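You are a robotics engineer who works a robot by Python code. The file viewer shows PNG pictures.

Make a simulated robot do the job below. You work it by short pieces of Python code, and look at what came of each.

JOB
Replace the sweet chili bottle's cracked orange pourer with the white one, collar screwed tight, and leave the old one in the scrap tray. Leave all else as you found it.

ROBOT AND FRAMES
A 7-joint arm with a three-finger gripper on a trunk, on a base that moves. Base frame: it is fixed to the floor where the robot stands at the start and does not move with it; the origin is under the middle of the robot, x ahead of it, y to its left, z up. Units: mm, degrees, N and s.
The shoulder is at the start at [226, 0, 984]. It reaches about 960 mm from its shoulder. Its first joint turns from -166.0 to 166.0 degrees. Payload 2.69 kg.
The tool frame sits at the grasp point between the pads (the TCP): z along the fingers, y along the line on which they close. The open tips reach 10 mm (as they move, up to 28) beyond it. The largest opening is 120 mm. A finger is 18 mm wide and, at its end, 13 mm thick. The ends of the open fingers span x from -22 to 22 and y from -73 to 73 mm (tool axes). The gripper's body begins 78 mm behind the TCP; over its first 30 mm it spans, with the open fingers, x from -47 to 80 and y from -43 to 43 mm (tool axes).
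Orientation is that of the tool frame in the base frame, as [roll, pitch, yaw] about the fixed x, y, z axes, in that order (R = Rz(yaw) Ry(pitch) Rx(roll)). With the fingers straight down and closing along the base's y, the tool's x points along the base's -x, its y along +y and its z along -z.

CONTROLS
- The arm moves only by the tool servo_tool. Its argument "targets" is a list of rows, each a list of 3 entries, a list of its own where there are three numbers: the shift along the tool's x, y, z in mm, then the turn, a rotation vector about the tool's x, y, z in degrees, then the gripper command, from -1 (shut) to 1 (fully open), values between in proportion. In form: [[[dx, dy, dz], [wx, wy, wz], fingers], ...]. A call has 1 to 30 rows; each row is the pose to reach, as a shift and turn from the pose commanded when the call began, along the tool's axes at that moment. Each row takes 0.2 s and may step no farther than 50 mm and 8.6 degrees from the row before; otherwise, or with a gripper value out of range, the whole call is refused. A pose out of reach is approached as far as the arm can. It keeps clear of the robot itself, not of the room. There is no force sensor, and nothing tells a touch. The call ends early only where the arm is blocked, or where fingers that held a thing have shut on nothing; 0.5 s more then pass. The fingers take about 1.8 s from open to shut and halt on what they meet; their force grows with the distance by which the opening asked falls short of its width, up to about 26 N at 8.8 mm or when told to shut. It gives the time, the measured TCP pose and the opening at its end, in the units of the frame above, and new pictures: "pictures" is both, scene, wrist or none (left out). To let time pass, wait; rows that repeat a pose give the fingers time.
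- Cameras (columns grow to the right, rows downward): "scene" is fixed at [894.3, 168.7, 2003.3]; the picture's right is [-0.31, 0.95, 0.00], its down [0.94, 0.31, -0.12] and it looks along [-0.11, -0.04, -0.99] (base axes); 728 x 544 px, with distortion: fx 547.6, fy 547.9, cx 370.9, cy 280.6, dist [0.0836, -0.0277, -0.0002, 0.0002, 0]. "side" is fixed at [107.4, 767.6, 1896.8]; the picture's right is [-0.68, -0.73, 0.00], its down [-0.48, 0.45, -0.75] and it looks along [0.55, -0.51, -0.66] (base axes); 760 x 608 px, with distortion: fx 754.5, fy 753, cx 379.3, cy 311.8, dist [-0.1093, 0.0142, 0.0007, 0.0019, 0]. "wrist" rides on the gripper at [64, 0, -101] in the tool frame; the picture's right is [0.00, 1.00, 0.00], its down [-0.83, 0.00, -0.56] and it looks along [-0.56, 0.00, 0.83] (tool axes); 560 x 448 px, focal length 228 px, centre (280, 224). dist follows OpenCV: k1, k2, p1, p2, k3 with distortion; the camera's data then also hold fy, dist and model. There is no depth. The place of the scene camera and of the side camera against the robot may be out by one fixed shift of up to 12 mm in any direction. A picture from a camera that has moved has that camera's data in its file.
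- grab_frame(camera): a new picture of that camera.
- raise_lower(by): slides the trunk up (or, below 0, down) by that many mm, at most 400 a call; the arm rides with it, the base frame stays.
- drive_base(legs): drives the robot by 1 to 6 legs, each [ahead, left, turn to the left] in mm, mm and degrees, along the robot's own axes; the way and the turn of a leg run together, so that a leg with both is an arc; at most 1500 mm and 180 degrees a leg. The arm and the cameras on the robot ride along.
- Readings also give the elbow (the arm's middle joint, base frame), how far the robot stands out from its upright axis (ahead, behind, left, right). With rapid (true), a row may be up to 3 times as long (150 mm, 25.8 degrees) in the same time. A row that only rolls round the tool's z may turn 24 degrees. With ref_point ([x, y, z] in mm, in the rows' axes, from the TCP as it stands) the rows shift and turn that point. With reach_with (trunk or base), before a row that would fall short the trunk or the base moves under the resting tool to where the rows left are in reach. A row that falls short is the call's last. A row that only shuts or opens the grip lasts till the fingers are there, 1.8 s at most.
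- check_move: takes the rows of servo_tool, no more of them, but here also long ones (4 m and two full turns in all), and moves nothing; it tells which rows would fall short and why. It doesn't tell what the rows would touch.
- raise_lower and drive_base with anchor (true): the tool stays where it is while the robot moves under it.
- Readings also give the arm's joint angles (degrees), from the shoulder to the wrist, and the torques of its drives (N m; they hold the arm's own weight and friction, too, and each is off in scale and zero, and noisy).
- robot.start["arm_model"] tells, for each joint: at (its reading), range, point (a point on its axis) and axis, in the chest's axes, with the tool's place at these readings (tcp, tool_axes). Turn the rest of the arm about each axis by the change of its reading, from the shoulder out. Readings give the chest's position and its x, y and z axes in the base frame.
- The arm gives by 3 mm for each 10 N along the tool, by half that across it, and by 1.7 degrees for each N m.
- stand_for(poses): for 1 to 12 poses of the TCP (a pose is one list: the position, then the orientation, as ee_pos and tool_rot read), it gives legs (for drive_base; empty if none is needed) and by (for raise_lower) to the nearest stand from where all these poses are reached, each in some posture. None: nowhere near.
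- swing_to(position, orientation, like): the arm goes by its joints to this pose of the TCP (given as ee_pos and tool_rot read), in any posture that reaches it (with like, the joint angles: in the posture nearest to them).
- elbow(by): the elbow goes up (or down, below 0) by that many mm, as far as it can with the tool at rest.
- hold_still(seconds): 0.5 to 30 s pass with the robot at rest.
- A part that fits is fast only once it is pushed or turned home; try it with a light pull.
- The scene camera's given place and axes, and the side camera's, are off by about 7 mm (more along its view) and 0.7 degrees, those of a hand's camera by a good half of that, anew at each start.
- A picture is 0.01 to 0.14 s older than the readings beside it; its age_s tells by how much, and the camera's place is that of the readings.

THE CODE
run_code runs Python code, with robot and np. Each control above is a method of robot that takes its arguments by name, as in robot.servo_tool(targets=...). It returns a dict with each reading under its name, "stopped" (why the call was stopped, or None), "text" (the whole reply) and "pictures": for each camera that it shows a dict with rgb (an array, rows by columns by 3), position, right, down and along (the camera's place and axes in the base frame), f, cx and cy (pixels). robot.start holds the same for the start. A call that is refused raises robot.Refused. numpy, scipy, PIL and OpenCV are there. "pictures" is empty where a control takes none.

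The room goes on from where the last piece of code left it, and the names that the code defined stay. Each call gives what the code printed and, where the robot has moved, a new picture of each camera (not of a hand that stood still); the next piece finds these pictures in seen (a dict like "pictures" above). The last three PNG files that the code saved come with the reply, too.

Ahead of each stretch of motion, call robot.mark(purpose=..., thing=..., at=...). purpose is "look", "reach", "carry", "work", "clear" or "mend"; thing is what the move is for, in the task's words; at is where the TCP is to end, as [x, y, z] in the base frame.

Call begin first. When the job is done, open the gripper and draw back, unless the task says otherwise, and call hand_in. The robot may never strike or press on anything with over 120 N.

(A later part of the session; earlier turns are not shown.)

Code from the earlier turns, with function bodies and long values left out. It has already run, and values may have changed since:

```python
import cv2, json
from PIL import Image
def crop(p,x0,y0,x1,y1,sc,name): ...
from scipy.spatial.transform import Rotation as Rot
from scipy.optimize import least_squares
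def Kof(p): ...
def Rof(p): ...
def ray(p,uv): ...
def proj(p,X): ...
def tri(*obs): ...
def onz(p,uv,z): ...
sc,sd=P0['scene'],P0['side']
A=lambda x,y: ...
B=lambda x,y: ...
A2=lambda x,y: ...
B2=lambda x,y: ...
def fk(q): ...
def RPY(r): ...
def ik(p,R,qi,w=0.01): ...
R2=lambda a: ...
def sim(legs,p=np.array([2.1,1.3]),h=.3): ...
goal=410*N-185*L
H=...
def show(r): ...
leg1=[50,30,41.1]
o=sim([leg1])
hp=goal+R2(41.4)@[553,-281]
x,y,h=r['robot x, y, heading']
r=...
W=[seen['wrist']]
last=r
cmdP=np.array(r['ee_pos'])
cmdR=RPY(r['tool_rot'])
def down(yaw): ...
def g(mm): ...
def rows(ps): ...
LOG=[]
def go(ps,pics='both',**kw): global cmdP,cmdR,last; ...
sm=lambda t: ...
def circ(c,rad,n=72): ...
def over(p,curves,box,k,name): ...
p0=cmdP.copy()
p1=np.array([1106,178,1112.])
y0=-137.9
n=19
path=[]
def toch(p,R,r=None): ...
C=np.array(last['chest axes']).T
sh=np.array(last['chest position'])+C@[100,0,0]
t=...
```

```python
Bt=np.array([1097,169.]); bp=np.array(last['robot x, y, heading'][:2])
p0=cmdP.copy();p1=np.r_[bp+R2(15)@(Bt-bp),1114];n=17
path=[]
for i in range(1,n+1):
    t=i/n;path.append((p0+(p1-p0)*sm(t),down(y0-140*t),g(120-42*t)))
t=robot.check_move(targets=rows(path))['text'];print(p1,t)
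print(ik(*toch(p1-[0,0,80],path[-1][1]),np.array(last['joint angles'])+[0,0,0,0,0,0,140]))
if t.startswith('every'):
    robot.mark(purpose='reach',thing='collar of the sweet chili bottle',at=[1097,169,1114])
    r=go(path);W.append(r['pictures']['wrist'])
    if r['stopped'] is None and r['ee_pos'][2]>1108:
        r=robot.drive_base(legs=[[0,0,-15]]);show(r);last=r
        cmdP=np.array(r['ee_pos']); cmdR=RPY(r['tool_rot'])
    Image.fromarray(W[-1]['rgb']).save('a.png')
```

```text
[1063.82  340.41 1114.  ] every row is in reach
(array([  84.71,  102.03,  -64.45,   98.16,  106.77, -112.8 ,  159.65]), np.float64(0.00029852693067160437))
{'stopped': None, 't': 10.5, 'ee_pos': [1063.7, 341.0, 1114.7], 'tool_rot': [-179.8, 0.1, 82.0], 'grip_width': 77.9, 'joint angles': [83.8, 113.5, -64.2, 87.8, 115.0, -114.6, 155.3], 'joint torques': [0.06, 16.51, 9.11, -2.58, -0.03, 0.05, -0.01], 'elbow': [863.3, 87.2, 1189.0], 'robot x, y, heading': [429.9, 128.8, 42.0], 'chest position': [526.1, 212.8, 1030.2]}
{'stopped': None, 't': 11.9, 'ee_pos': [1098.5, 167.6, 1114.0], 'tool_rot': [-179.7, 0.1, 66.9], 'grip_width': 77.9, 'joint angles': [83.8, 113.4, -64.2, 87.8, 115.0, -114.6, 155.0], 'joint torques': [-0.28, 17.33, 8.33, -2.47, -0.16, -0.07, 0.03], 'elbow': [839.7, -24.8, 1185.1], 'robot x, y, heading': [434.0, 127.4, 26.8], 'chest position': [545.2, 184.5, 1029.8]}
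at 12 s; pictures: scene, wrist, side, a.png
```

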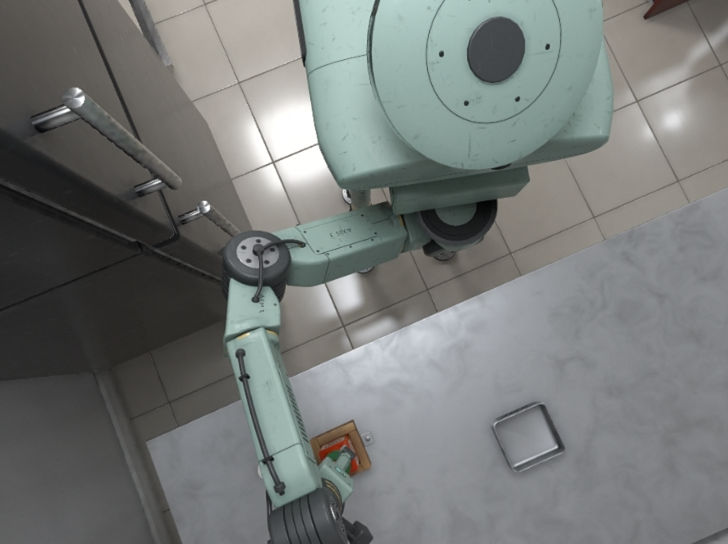

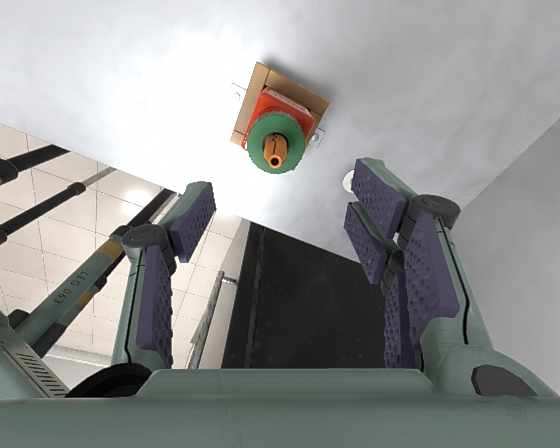

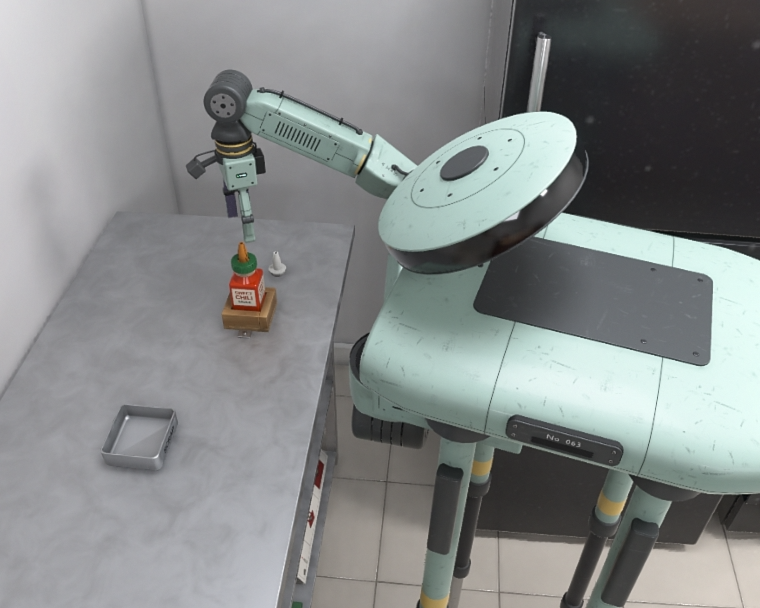

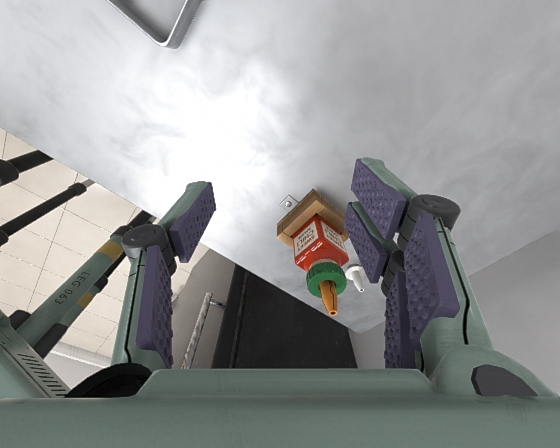

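```python
W.append(seen['wrist']);S2=dict(seen)
crop(W[1],265,180,385,325,8,'a.png');crop(W[2],220,55,360,200,8,'b.png');crop(S2['side'],195,160,295,300,8,'c.png')
for w in W: print(w['position'],Rof(w).round(4).tolist())
```

```text
[ 983.3  252.5 1148.5] [[-0.6743, 0.6139, 0.4104], [0.7385, 0.5606, 0.3747], [-0.0, 0.5557, -0.8314]]
[1072.9  403.9 1215.6] [[0.9907, -0.111, -0.0788], [-0.1361, -0.8229, -0.5516], [-0.0036, 0.5572, -0.8304]]
[1122.8  226.4 1216. ] [[0.922, -0.3202, -0.2176], [-0.3872, -0.7669, -0.5119], [-0.003, 0.5562, -0.831]]
at 12 s; pictures: a.png, b.png, c.png
```

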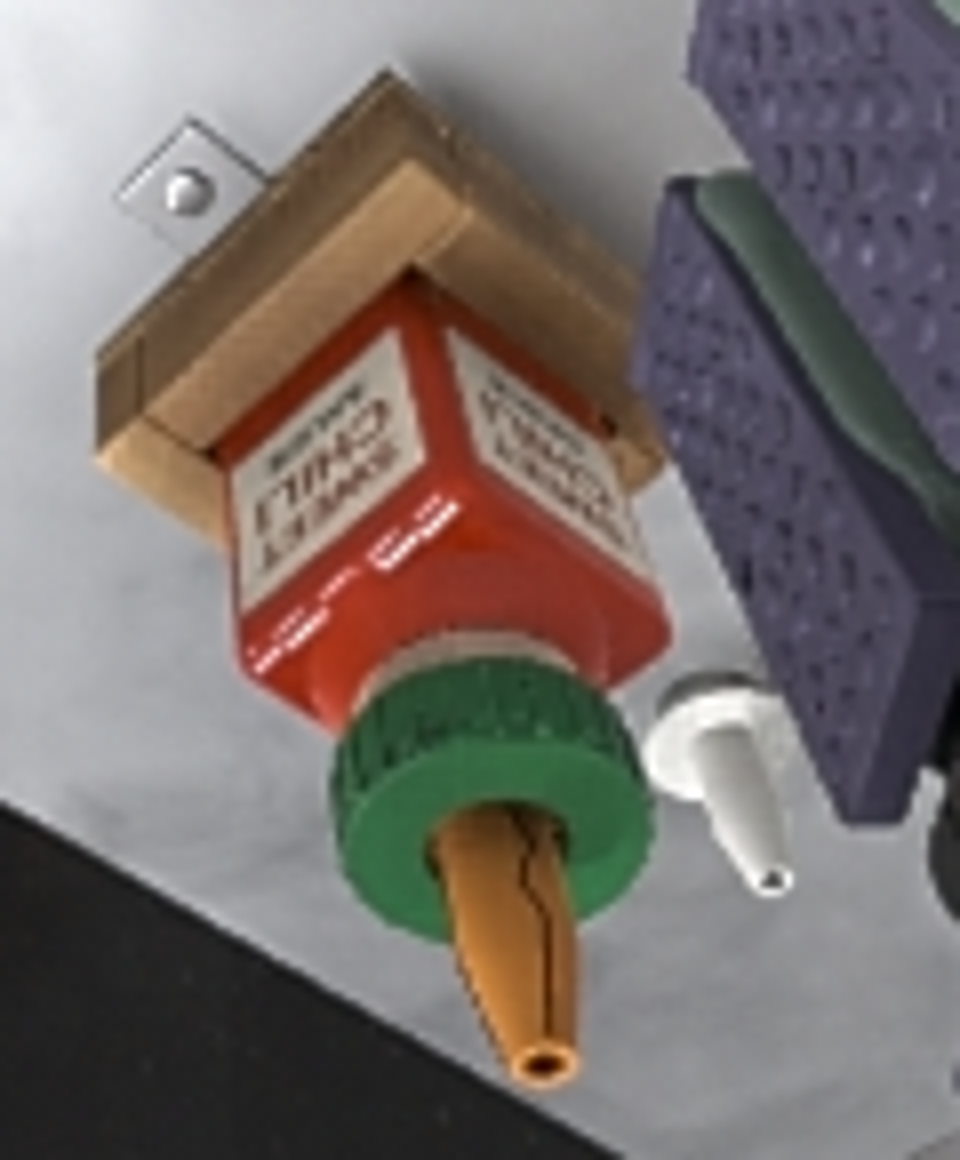

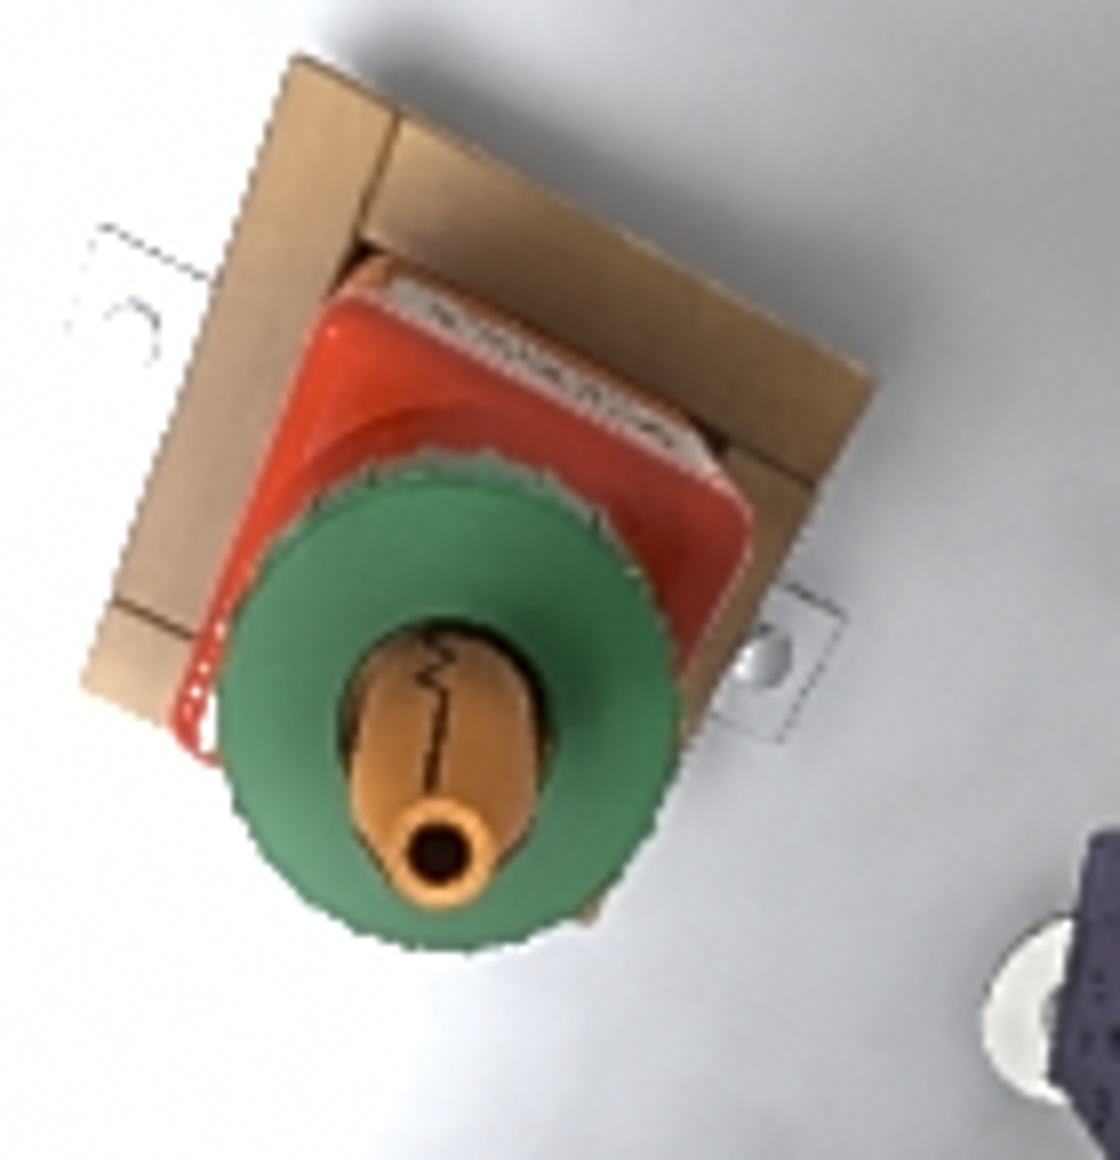

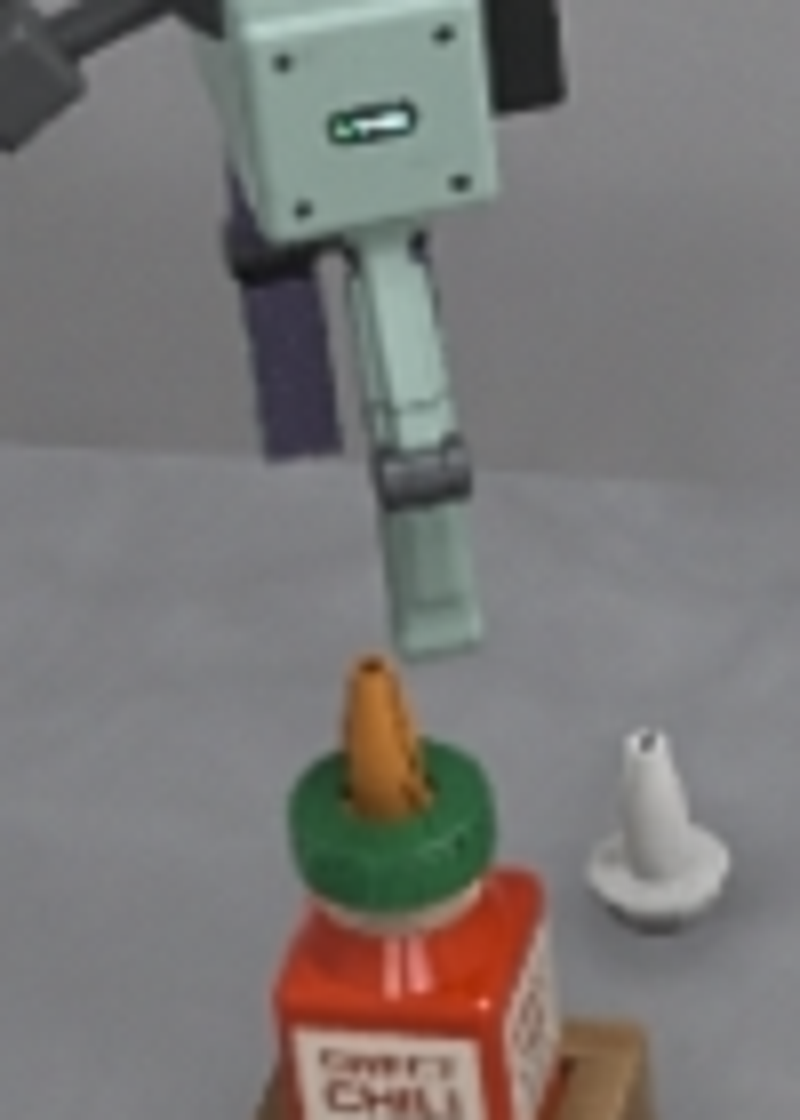

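```python
def U(x0,y0,k): return lambda x,y:(x0+x/k,y0+y/k)
u0,u1,u2=U(0,30,5),U(265,180,8),U(220,55,8)
OBS=[]
def add(kind,p,u,**d):
    for k,v in d.items(): OBS.append((kind,p,k,u(*v)))
add('w',W[0],u0,c1=(850,108),c2=(968,661),c3=(286,100),bolt=(1035,393),i1=(788,226),i2=(868,587))
add('w',W[1],u1,c2=(410,158),c1=(96,458),bolt=(187,192),ot=(544,1063),wt=(771,880),i2=(414,261),i1=(205,452))
add('w',W[2],u2,c2=(295,54),c4=(878,375),c1=(81,686),c3=(592,927),bolt=(133,332),bolt2=(762,657),ot=(440,853),i2=(362,235))
add('sc',sc,A,ot=(722,530),wt=(147,554),c1=(862,128),c2=(1008,500),c3=(513,287),c4=(660,660),bolt=(981,268),bolt2=(550,463))
add('sd',sd,B,ot=(327,119),wt=(638,204),c1=(553,785),c2=(153,752),c3=(638,525),bolt=(360,932))
for i,(a,b) in enumerate([((115,275),(670,120)),((505,105),(535,495)),((675,485),(97,460)),((285,652),(265,80))]):
    add('sc',sc,A2,**{f't{i}':a});add('sd',sd,B2,**{f't{i}':b})
def adj(p,d):
    R=Rof(p);q=dict(p);q['position']=p['position']+R@d[:3];R=R@Rot.from_rotvec(np.radians(d[3:])).as_matrix()
    q['right'],q['down'],q['along']=R.T;return q
def ba():
    global D,X
    names=sorted({o[2] for o in OBS});X0=np.array([tri(*[(o[1],o[3]) for o in OBS if o[2]==n])[0] for n in names])
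    ks=['w','sc','sd'];sig=np.r_[[2.5]*3,[.3]*3,([9]*3+[.5]*3)*2]
    def f(x):
        res=[(proj(adj(p,x[6*ks.index(k):][:6]),x[18+3*names.index(n):][:3])[0]-uv)/.6 for k,p,n,uv in OBS]
        return np.r_[np.ravel(res),x[:18]/sig]
    r=least_squares(f,np.r_[np.zeros(18),X0.ravel()],loss='soft_l1')
    sdv=np.sqrt(np.diag(np.linalg.inv(r.jac.T@r.jac)))
    D={k:r.x[6*i:6*i+6] for i,k in enumerate(ks)};X={n:r.x[18+3*i:][:3] for i,n in enumerate(names)}
    print(D,sdv[:6],'rms',np.sqrt(np.mean(r.fun[:-18]**2))*.6)
    for i,n in enumerate(names): print(n,X[n],sdv[18+3*i:][:3])
ba()
def fitc(views,x0,fix={}):
    def full(x):
        x=x.copy()
        for k,v in fix.items(): x[k]=v
        return x
    def f(x):
        x=full(x);return [np.linalg.norm(onz(p,uv,x[2])[:2]-x[:2])-x[3] for p,uvs in views for uv in uvs]
    r=least_squares(f,np.array(x0,float));return full(r.x),np.std(r.fun)
aw=lambda p:adj(p,D['w'])
CT=[(W[0],[u0(*a) for a in[(30,310),(140,353),(283,460),(365,580),(384,700),(330,765),(260,778),(140,752)]]),(W[1],[u1(*a) for a in[(340,830),(390,765),(490,737),(600,760),(650,830),(600,912),(420,935),(365,895)]]),(W[2],[u2(*a) for a in[(218,700),(270,555),(440,473),(600,540),(680,710),(620,880),(450,950),(290,885)]])]
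print(fitc([(aw(p),u) for p,u in CT],[1097,169,1027,25]))
CB=[(W[0],[u0(*a) for a in[(205,303),(338,378),(432,475),(482,575),(485,640)]]),(W[1],[u1(*a) for a in[(365,705),(420,670),(480,656),(560,670),(610,700)]])]
print(fitc([(aw(p),u) for p,u in CB],[1097,169,1005,25],{0:X['ot'][0],1:X['ot'][1],3:25}))
```

```text
{'w': array([-0.46,  3.3 ,  0.77, -0.07, -0.13,  0.12]), 'sc': array([ 2.09, -1.54,  6.13,  0.1 ,  0.07, -0.17]), 'sd': array([ 3.19,  1.98,  0.23,  0.01,  0.24, -0.46])} [1.16 1.95 2.45 0.21 0.2  0.17] rms 0.22241587623251172
bolt [1059.53  220.49  890.11] [0.51 0.45 3.49]
bolt2 [1135.32  135.28  889.14] [0.99 1.43 6.53]
c1 [1034.84  181.62  924.77] [0.45 0.51 3.37]
c2 [1101.01  240.87  924.95] [0.54 0.4  3.32]
c3 [1093.92  114.7   923.76] [0.69 0.89 3.46]
c4 [1160.79  175.16  925.07] [1.39 1.2  7.82]
i1 [1056.28  181.12  924.8 ] [0.99 1.12 4.25]
i2 [1100.62  219.16  925.  ] [0.56 0.44 3.37]
ot [1097.78  178.35 1066.  ] [0.65 0.77 3.08]
t0 [954.53 439.96 921.13] [2.25 1.68 4.54]
t1 [886.56 515.13 922.04] [2.57 2.02 4.97]
t2 [958.06 577.23 917.85] [2.79 2.08 5.28]
t3 [1023.39  500.39  921.86] [2.4  1.73 4.8 ]
wt [1170.86   55.1   940.84] [1.29 1.62 3.75]
(array([1097.57,  178.19, 1028.07,   23.46]), np.float64(0.44834997355720624))
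(array([1097.78,  178.35, 1014.22,   25.  ]), np.float64(0.42461994519681384))
at 12 s; pictures: none, as the robot has not moved
```

```python
print(fitc([(aw(p),u) for p,u in CB],[1097,169,1005,25],{0:X['ot'][0],1:X['ot'][1],3:23.7}))
crop(W[1],150,145,430,300,5,'a.png');crop(W[0],80,150,520,320,3,'b.png')
def tool_cam(p,r):
    p=aw(p);R=RPY(r['tool_rot']);q=dict(p);q['position']=R.T@(p['position']-r['ee_pos'])
    for k in('right','down','along'):q[k]=R.T@p[k]
    return q
TC=tool_cam(W[1],LOG[0]);print({k:v for k,v in TC.items() if k!='rgb'})
def onax(p,uv,i,val):
    o,v=ray(p,uv);return o+v*(val-o[i])/v[i]
for uv,x in [((211,182),9),((216,210),-9),((358,159),22),((351,189),4),((348,203),-4),((344,227),-22),((163,193),9),((172,222),-9),((410,168),22),((386,240),-22)]: print(uv,onax(TC,uv,0,x))
```

```text
(array([1097.78,  178.35, 1012.47,   23.7 ]), np.float64(0.28807934898417825))
{'position': array([  60.22,   -0.44, -102.21]), 'right': array([0., 1., 0.]), 'down': array([-0.83,  0.  , -0.56]), 'along': array([-0.56, -0.  ,  0.83]), 'f': 228.2, 'cx': 280.0, 'cy': 224.0, 'age_s': 0.047}
(211, 182) [  9.   -38.87  16.11]
(216, 210) [ -9.   -38.9   16.12]
(358, 159) [22.   40.29 15.96]
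(351, 189) [ 4.   40.23 17.8 ]
(348, 203) [-4.   39.33 15.76]
(344, 227) [-22.    40.11  17.09]
(163, 193) [  9.   -59.66   2.31]
(172, 222) [ -9.   -60.12   3.  ]
(410, 168) [22.   61.21  2.64]
(386, 240) [-22.   61.6   3.7]
at 12 s; pictures: a.png, b.png
```

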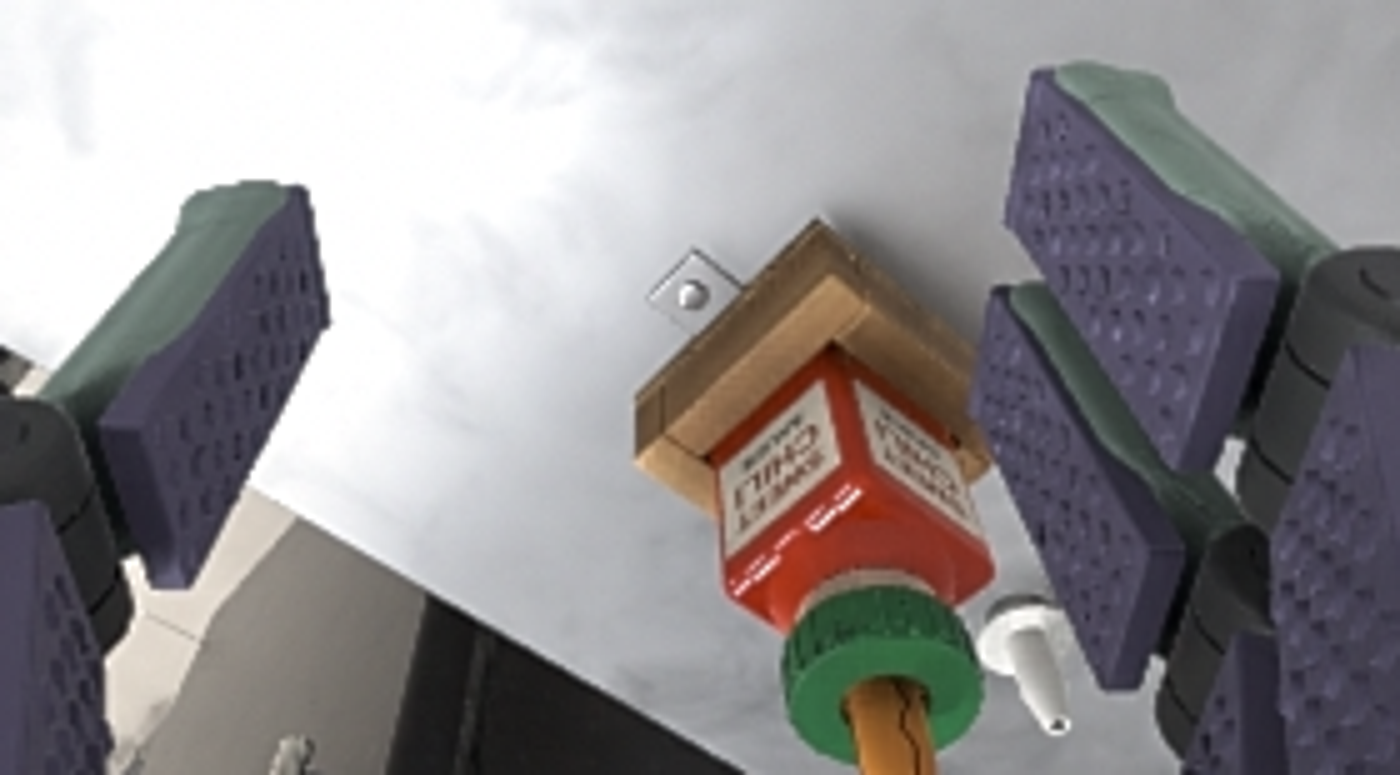

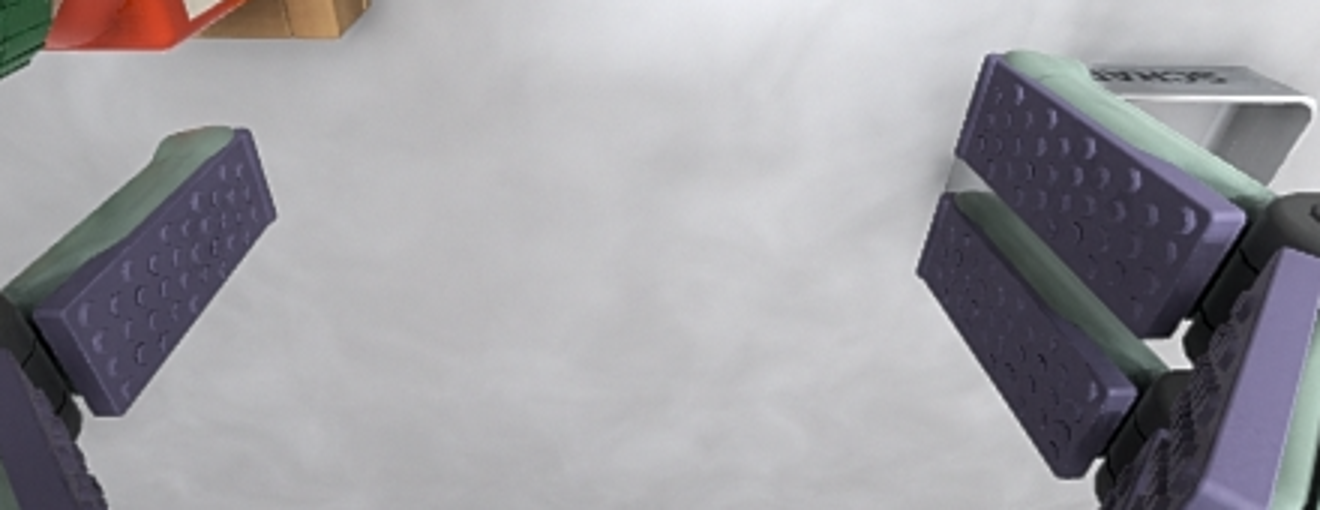

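```python
BC=np.array([1097.7,178.2])
def yawof(R): return np.degrees(np.arctan2(R[1,0],R[0,0]))
def line(p1,dyaw,g0,g1,n,xyf=1.0):
    p0=cmdP.copy();p1=np.array(p1,float);y=yawof(cmdR);out=[]
    for i in range(1,n+1):
        t=i/n;p=p0+(p1-p0)*sm(t);p[:2]=(p0+(p1-p0)*sm(t*xyf))[:2]
        out.append((p,down(y+dyaw*t),g0+(g1-g0)*t))
    return out
robot.mark(purpose='reach',thing='collar of the sweet chili bottle',at=[*BC,1035])
r=go(line([*BC,1035],-6,g(78),g(62),6,1.5));W.append(r['pictures']['wrist'])
over(aw(W[-1]),[circ([*BC,1028],23.5),circ([*BC,1066],4.5)],(200,150,360,310),7,'a.png')
crop(r['pictures']['side'],195,200,295,320,8,'c.png')
```

```text
{'stopped': None, 't': 13.6, 'ee_pos': [1096.4, 180.2, 1035.0], 'tool_rot': [179.8, 0.2, 60.8], 'grip_width': 61.3, 'joint angles': [86.4, 109.4, -70.1, 98.4, 112.8, -105.7, 164.7], 'joint torques': [0.24, 16.24, 10.23, -3.31, -0.07, -0.09, 0.0], 'elbow': [833.7, -43.4, 1162.3], 'robot x, y, heading': [434.0, 127.3, 26.8], 'chest position': [545.3, 184.3, 1029.3]}
Traceback (most recent call last):
  File "code13", line 13, in <module>
    crop(r['pictures']['side'],195,200,295,320,8,'c.png')
         ~~~~~~~~~~~~~^^^^^^^^
KeyError: 'side'
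at 14 s; pictures: scene, wrist, side, a.png
```

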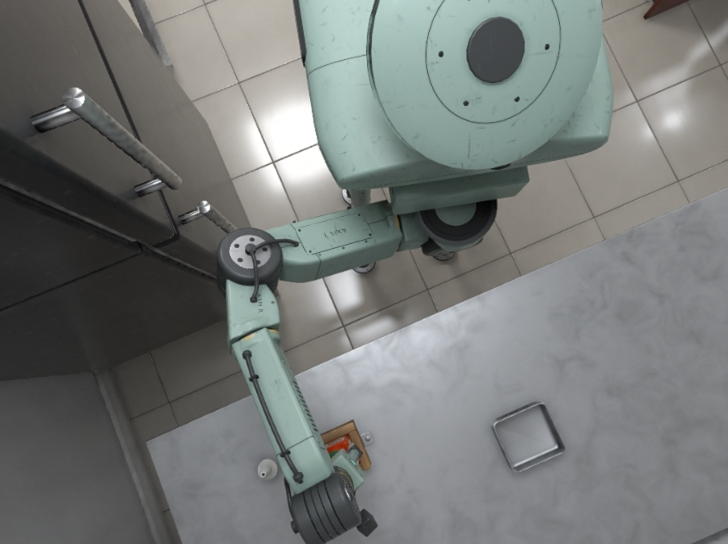

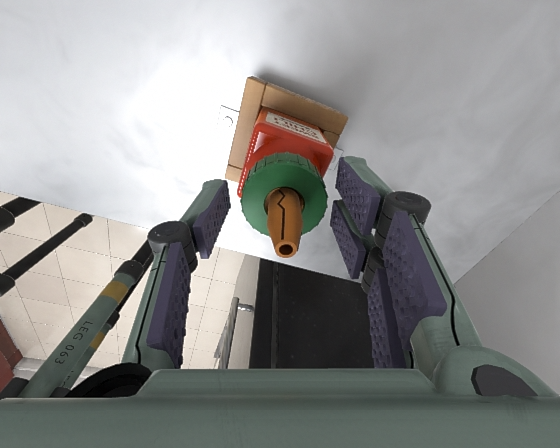

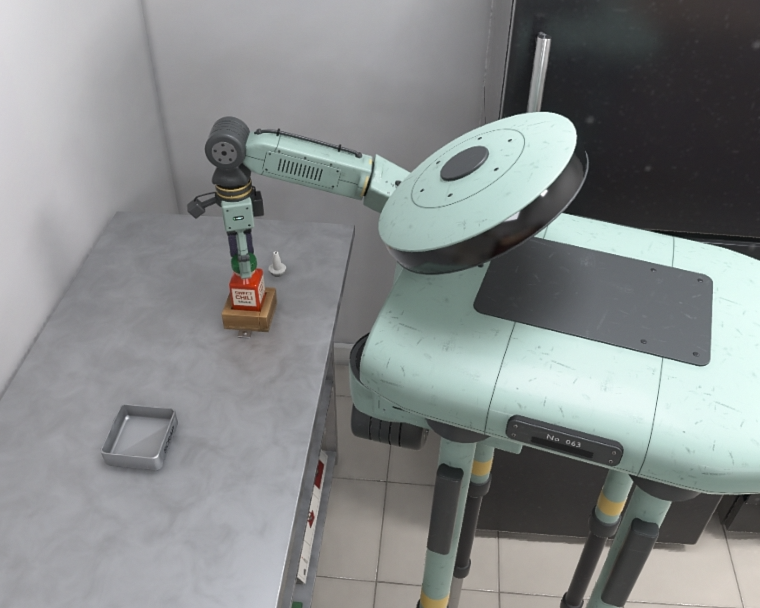

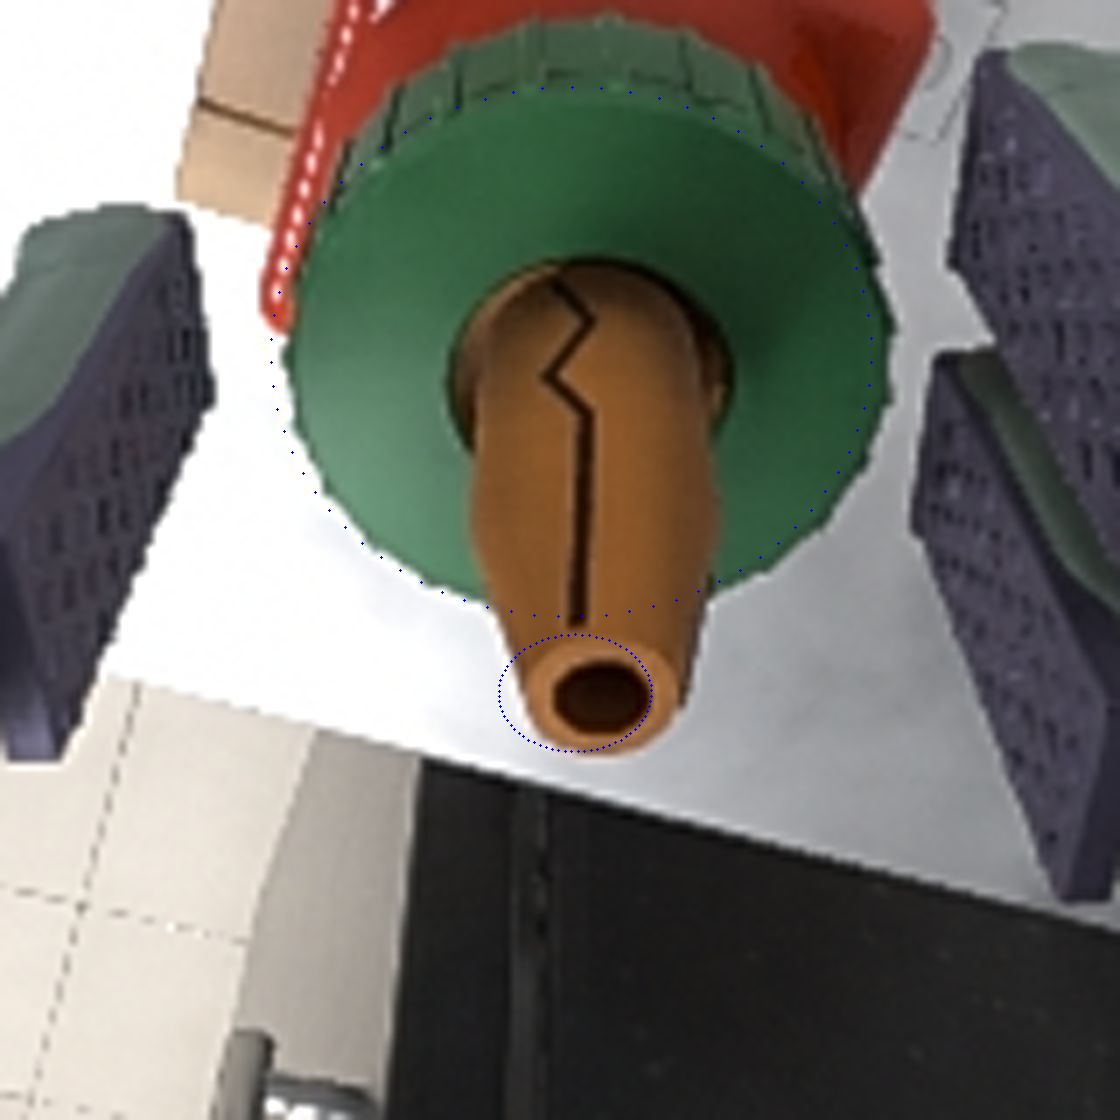

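```python
u3=U(200,150,7)
ct3=[u3(*a) for a in[(288,370),(335,215),(450,120),(590,95),(740,130),(850,235),(889,360),(825,525),(740,585),(450,592),(340,505)]]
print(fitc([(TC,ct3)],[0,0,7,23.5],{2:7}),onax(TC,u3(602,697),2,-31))
print('hole',fitc([(TC,[u3(*a) for a in[(448,385),(490,295),(590,257),(690,295),(733,385)]])],[0,0,7,11],{2:7}))
print('bottom',fitc([(TC,[u3(*a) for a in[(400,85),(460,40),(530,20),(610,15),(690,32),(760,68)]])],[0,0,22,24],{0:1,3:23.8}))
for uv,x in [((190,215),9),((215,400),-9),((978,55),22),((948,265),4),((935,358),-4),((912,528),-22)]: print(onax(TC,u3(*uv),0,x))
crop(seen['side'],205,215,285,305,10,'c.png')
r=robot.grab_frame(camera='wrist');print(r.keys(),r.get('ee_pos'))
print(cmdR.T@(cmdP-last['ee_pos']))
```

```text
(array([-0.53,  1.68,  7.  , 23.27]), np.float64(0.2033836901543759)) [ -0.     1.95 -31.  ]
hole (array([-0.84,  1.83,  7.  , 11.1 ]), np.float64(0.06731135925638039))
bottom (array([ 1.  ,  1.75, 18.51, 23.8 ]), np.float64(0.1597294540815381))
[  9.   -30.24  17.91]
[ -9.   -30.7   19.59]
[22.   31.13 17.84]
[ 4.   31.6  19.33]
[-4.   31.32 18.05]
[-22.    31.73  18.86]
dict_keys(['stopped', 'text', 'taken', 'pictures']) None
[-1.12  2.11  0.  ]
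at 14 s; pictures: c.png
```

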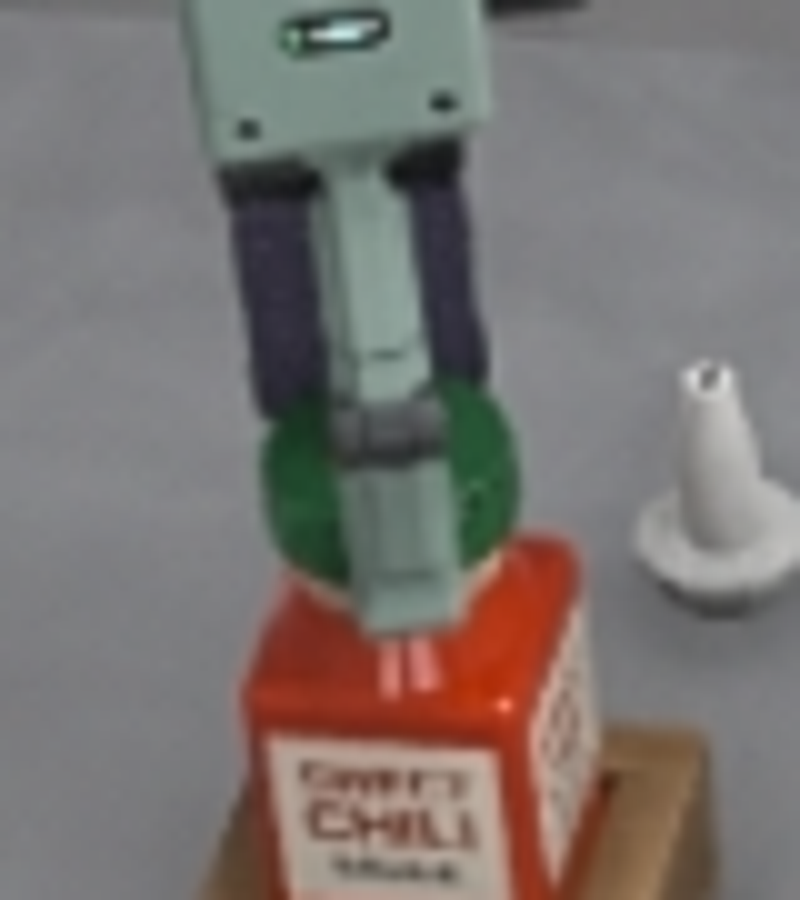

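```python
cmdP=cmdP-cmdR@np.array([-.6,1.3,0])
robot.mark(purpose='reach',thing='collar of the sweet chili bottle',at=[*BC,1034.5])
pg=np.r_[BC,1034.5]
r=go([(pg,cmdR,g(54)),(pg,cmdR,-1)]);W.append(r['pictures']['wrist']);crop(W[-1],200,140,360,300,6,'a.png')
def turn(deg,n,dz=0,f=-1):
    y=yawof(cmdR);return [(cmdP+[0,0,dz*i/n],down(y+deg*i/n),f) for i in range(1,n+1)]
if 40<r['grip_width']<50:
    robot.mark(purpose='work',thing='collar: unscrew it',at=[*BC,1035])
    r=go(turn(84,10,0.7));W.append(r['pictures']['wrist']);crop(W[-1],200,140,360,300,6,'b.png')
```

```text
{'stopped': None, 't': 14.7, 'ee_pos': [1096.8, 177.5, 1036.0], 'tool_rot': [180.0, 0.0, 60.7], 'grip_width': 46.0, 'joint angles': [86.5, 109.3, -70.1, 98.0, 112.7, -105.9, 164.4], 'joint torques': [0.64, 16.88, 8.89, -2.88, -0.44, -0.33, 0.07], 'elbow': [833.6, -44.4, 1162.8], 'robot x, y, heading': [434.1, 127.3, 26.8], 'chest position': [545.3, 184.4, 1029.3]}
{'stopped': None, 't': 17.1, 'ee_pos': [1098.3, 176.2, 1036.1], 'tool_rot': [179.7, 0.1, 145.0], 'grip_width': 46.0, 'joint angles': [86.3, 108.3, -69.3, 98.1, 112.0, -106.5, 80.3], 'joint torques': [1.27, 16.3, 9.08, -3.1, -0.77, -0.68, -0.02], 'elbow': [832.8, -45.7, 1154.2], 'robot x, y, heading': [434.0, 127.3, 26.8], 'chest position': [545.3, 184.5, 1029.9]}
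at 17 s; pictures: scene, wrist, side, a.png, b.png
```

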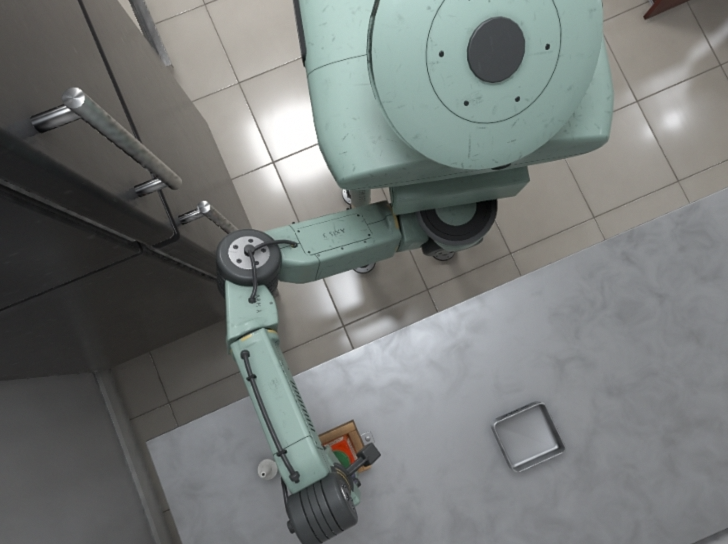

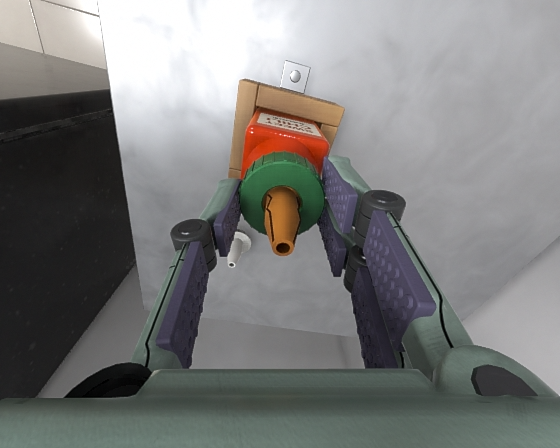

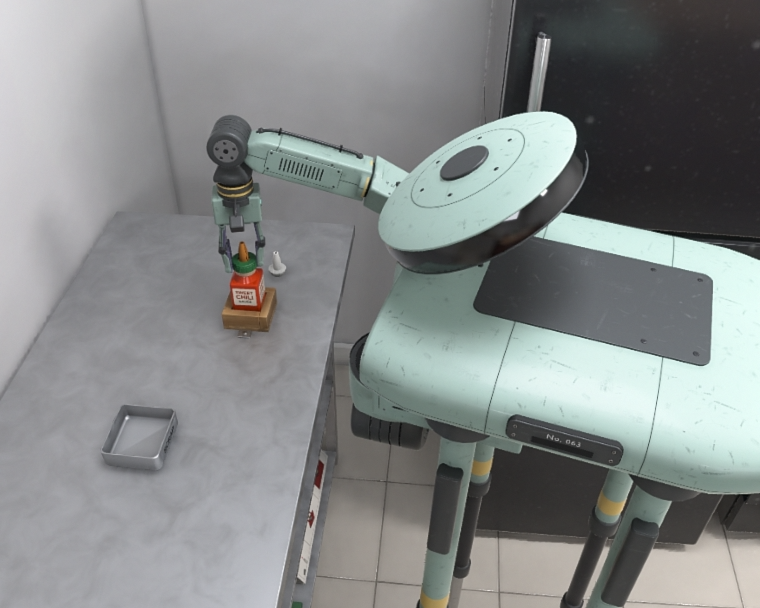

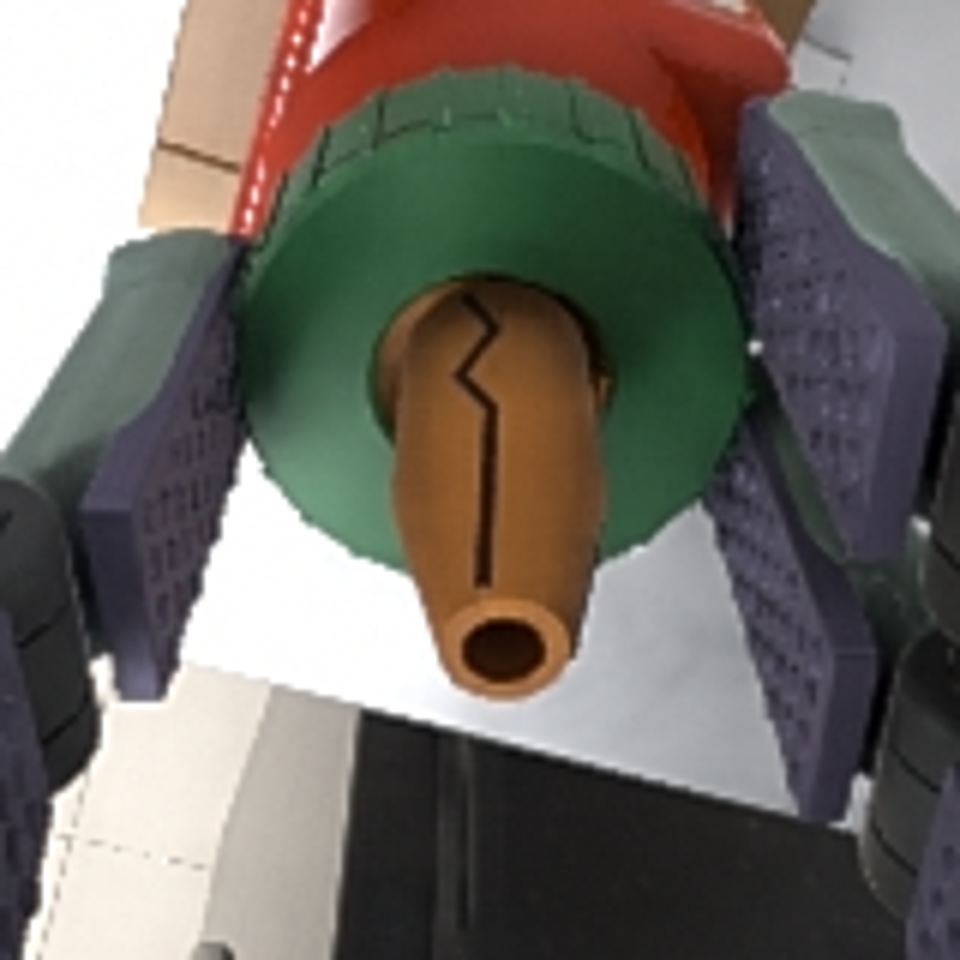

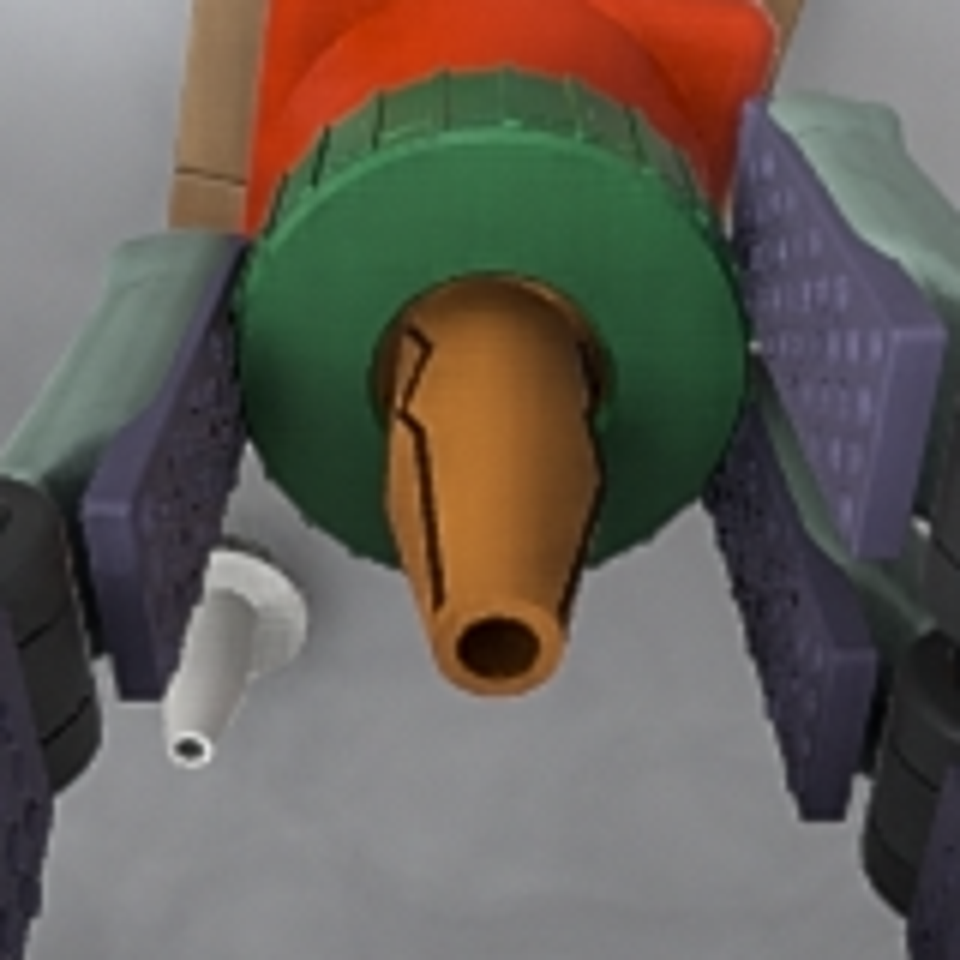

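```python
robot.mark(purpose='work',thing='collar: unscrew it',at=[*BC,1038])
try:
    r=go(turn(244,14,2.6))
except robot.Refused as e:
    print(e); r=go(turn(244,29,2.6))
W.append(r['pictures']['wrist']);crop(W[-1],200,140,360,300,6,'b.png')
def side(): return robot.grab_frame(camera='side')['pictures']['side']
crop(seen['side'],205,215,285,305,10,'a.png');S3=dict(seen)
crop(side(),205,215,285,305,10,'c.png')
```

```text
{'stopped': None, 't': 20.2, 'ee_pos': [1098.1, 177.2, 1039.0], 'tool_rot': [-179.8, -0.3, 29.0], 'grip_width': 46.0, 'joint angles': [85.8, 107.3, -68.0, 97.9, 111.3, -107.9, -163.1], 'joint torques': [-0.01, 15.83, 8.42, -2.42, -0.4, -0.14, -0.07], 'elbow': [837.9, -44.5, 1145.0], 'robot x, y, heading': [434.0, 127.3, 26.8], 'chest position': [545.0, 184.1, 1029.6]}
at 20 s; pictures: scene, wrist, side, b.png, a.png, c.png
```

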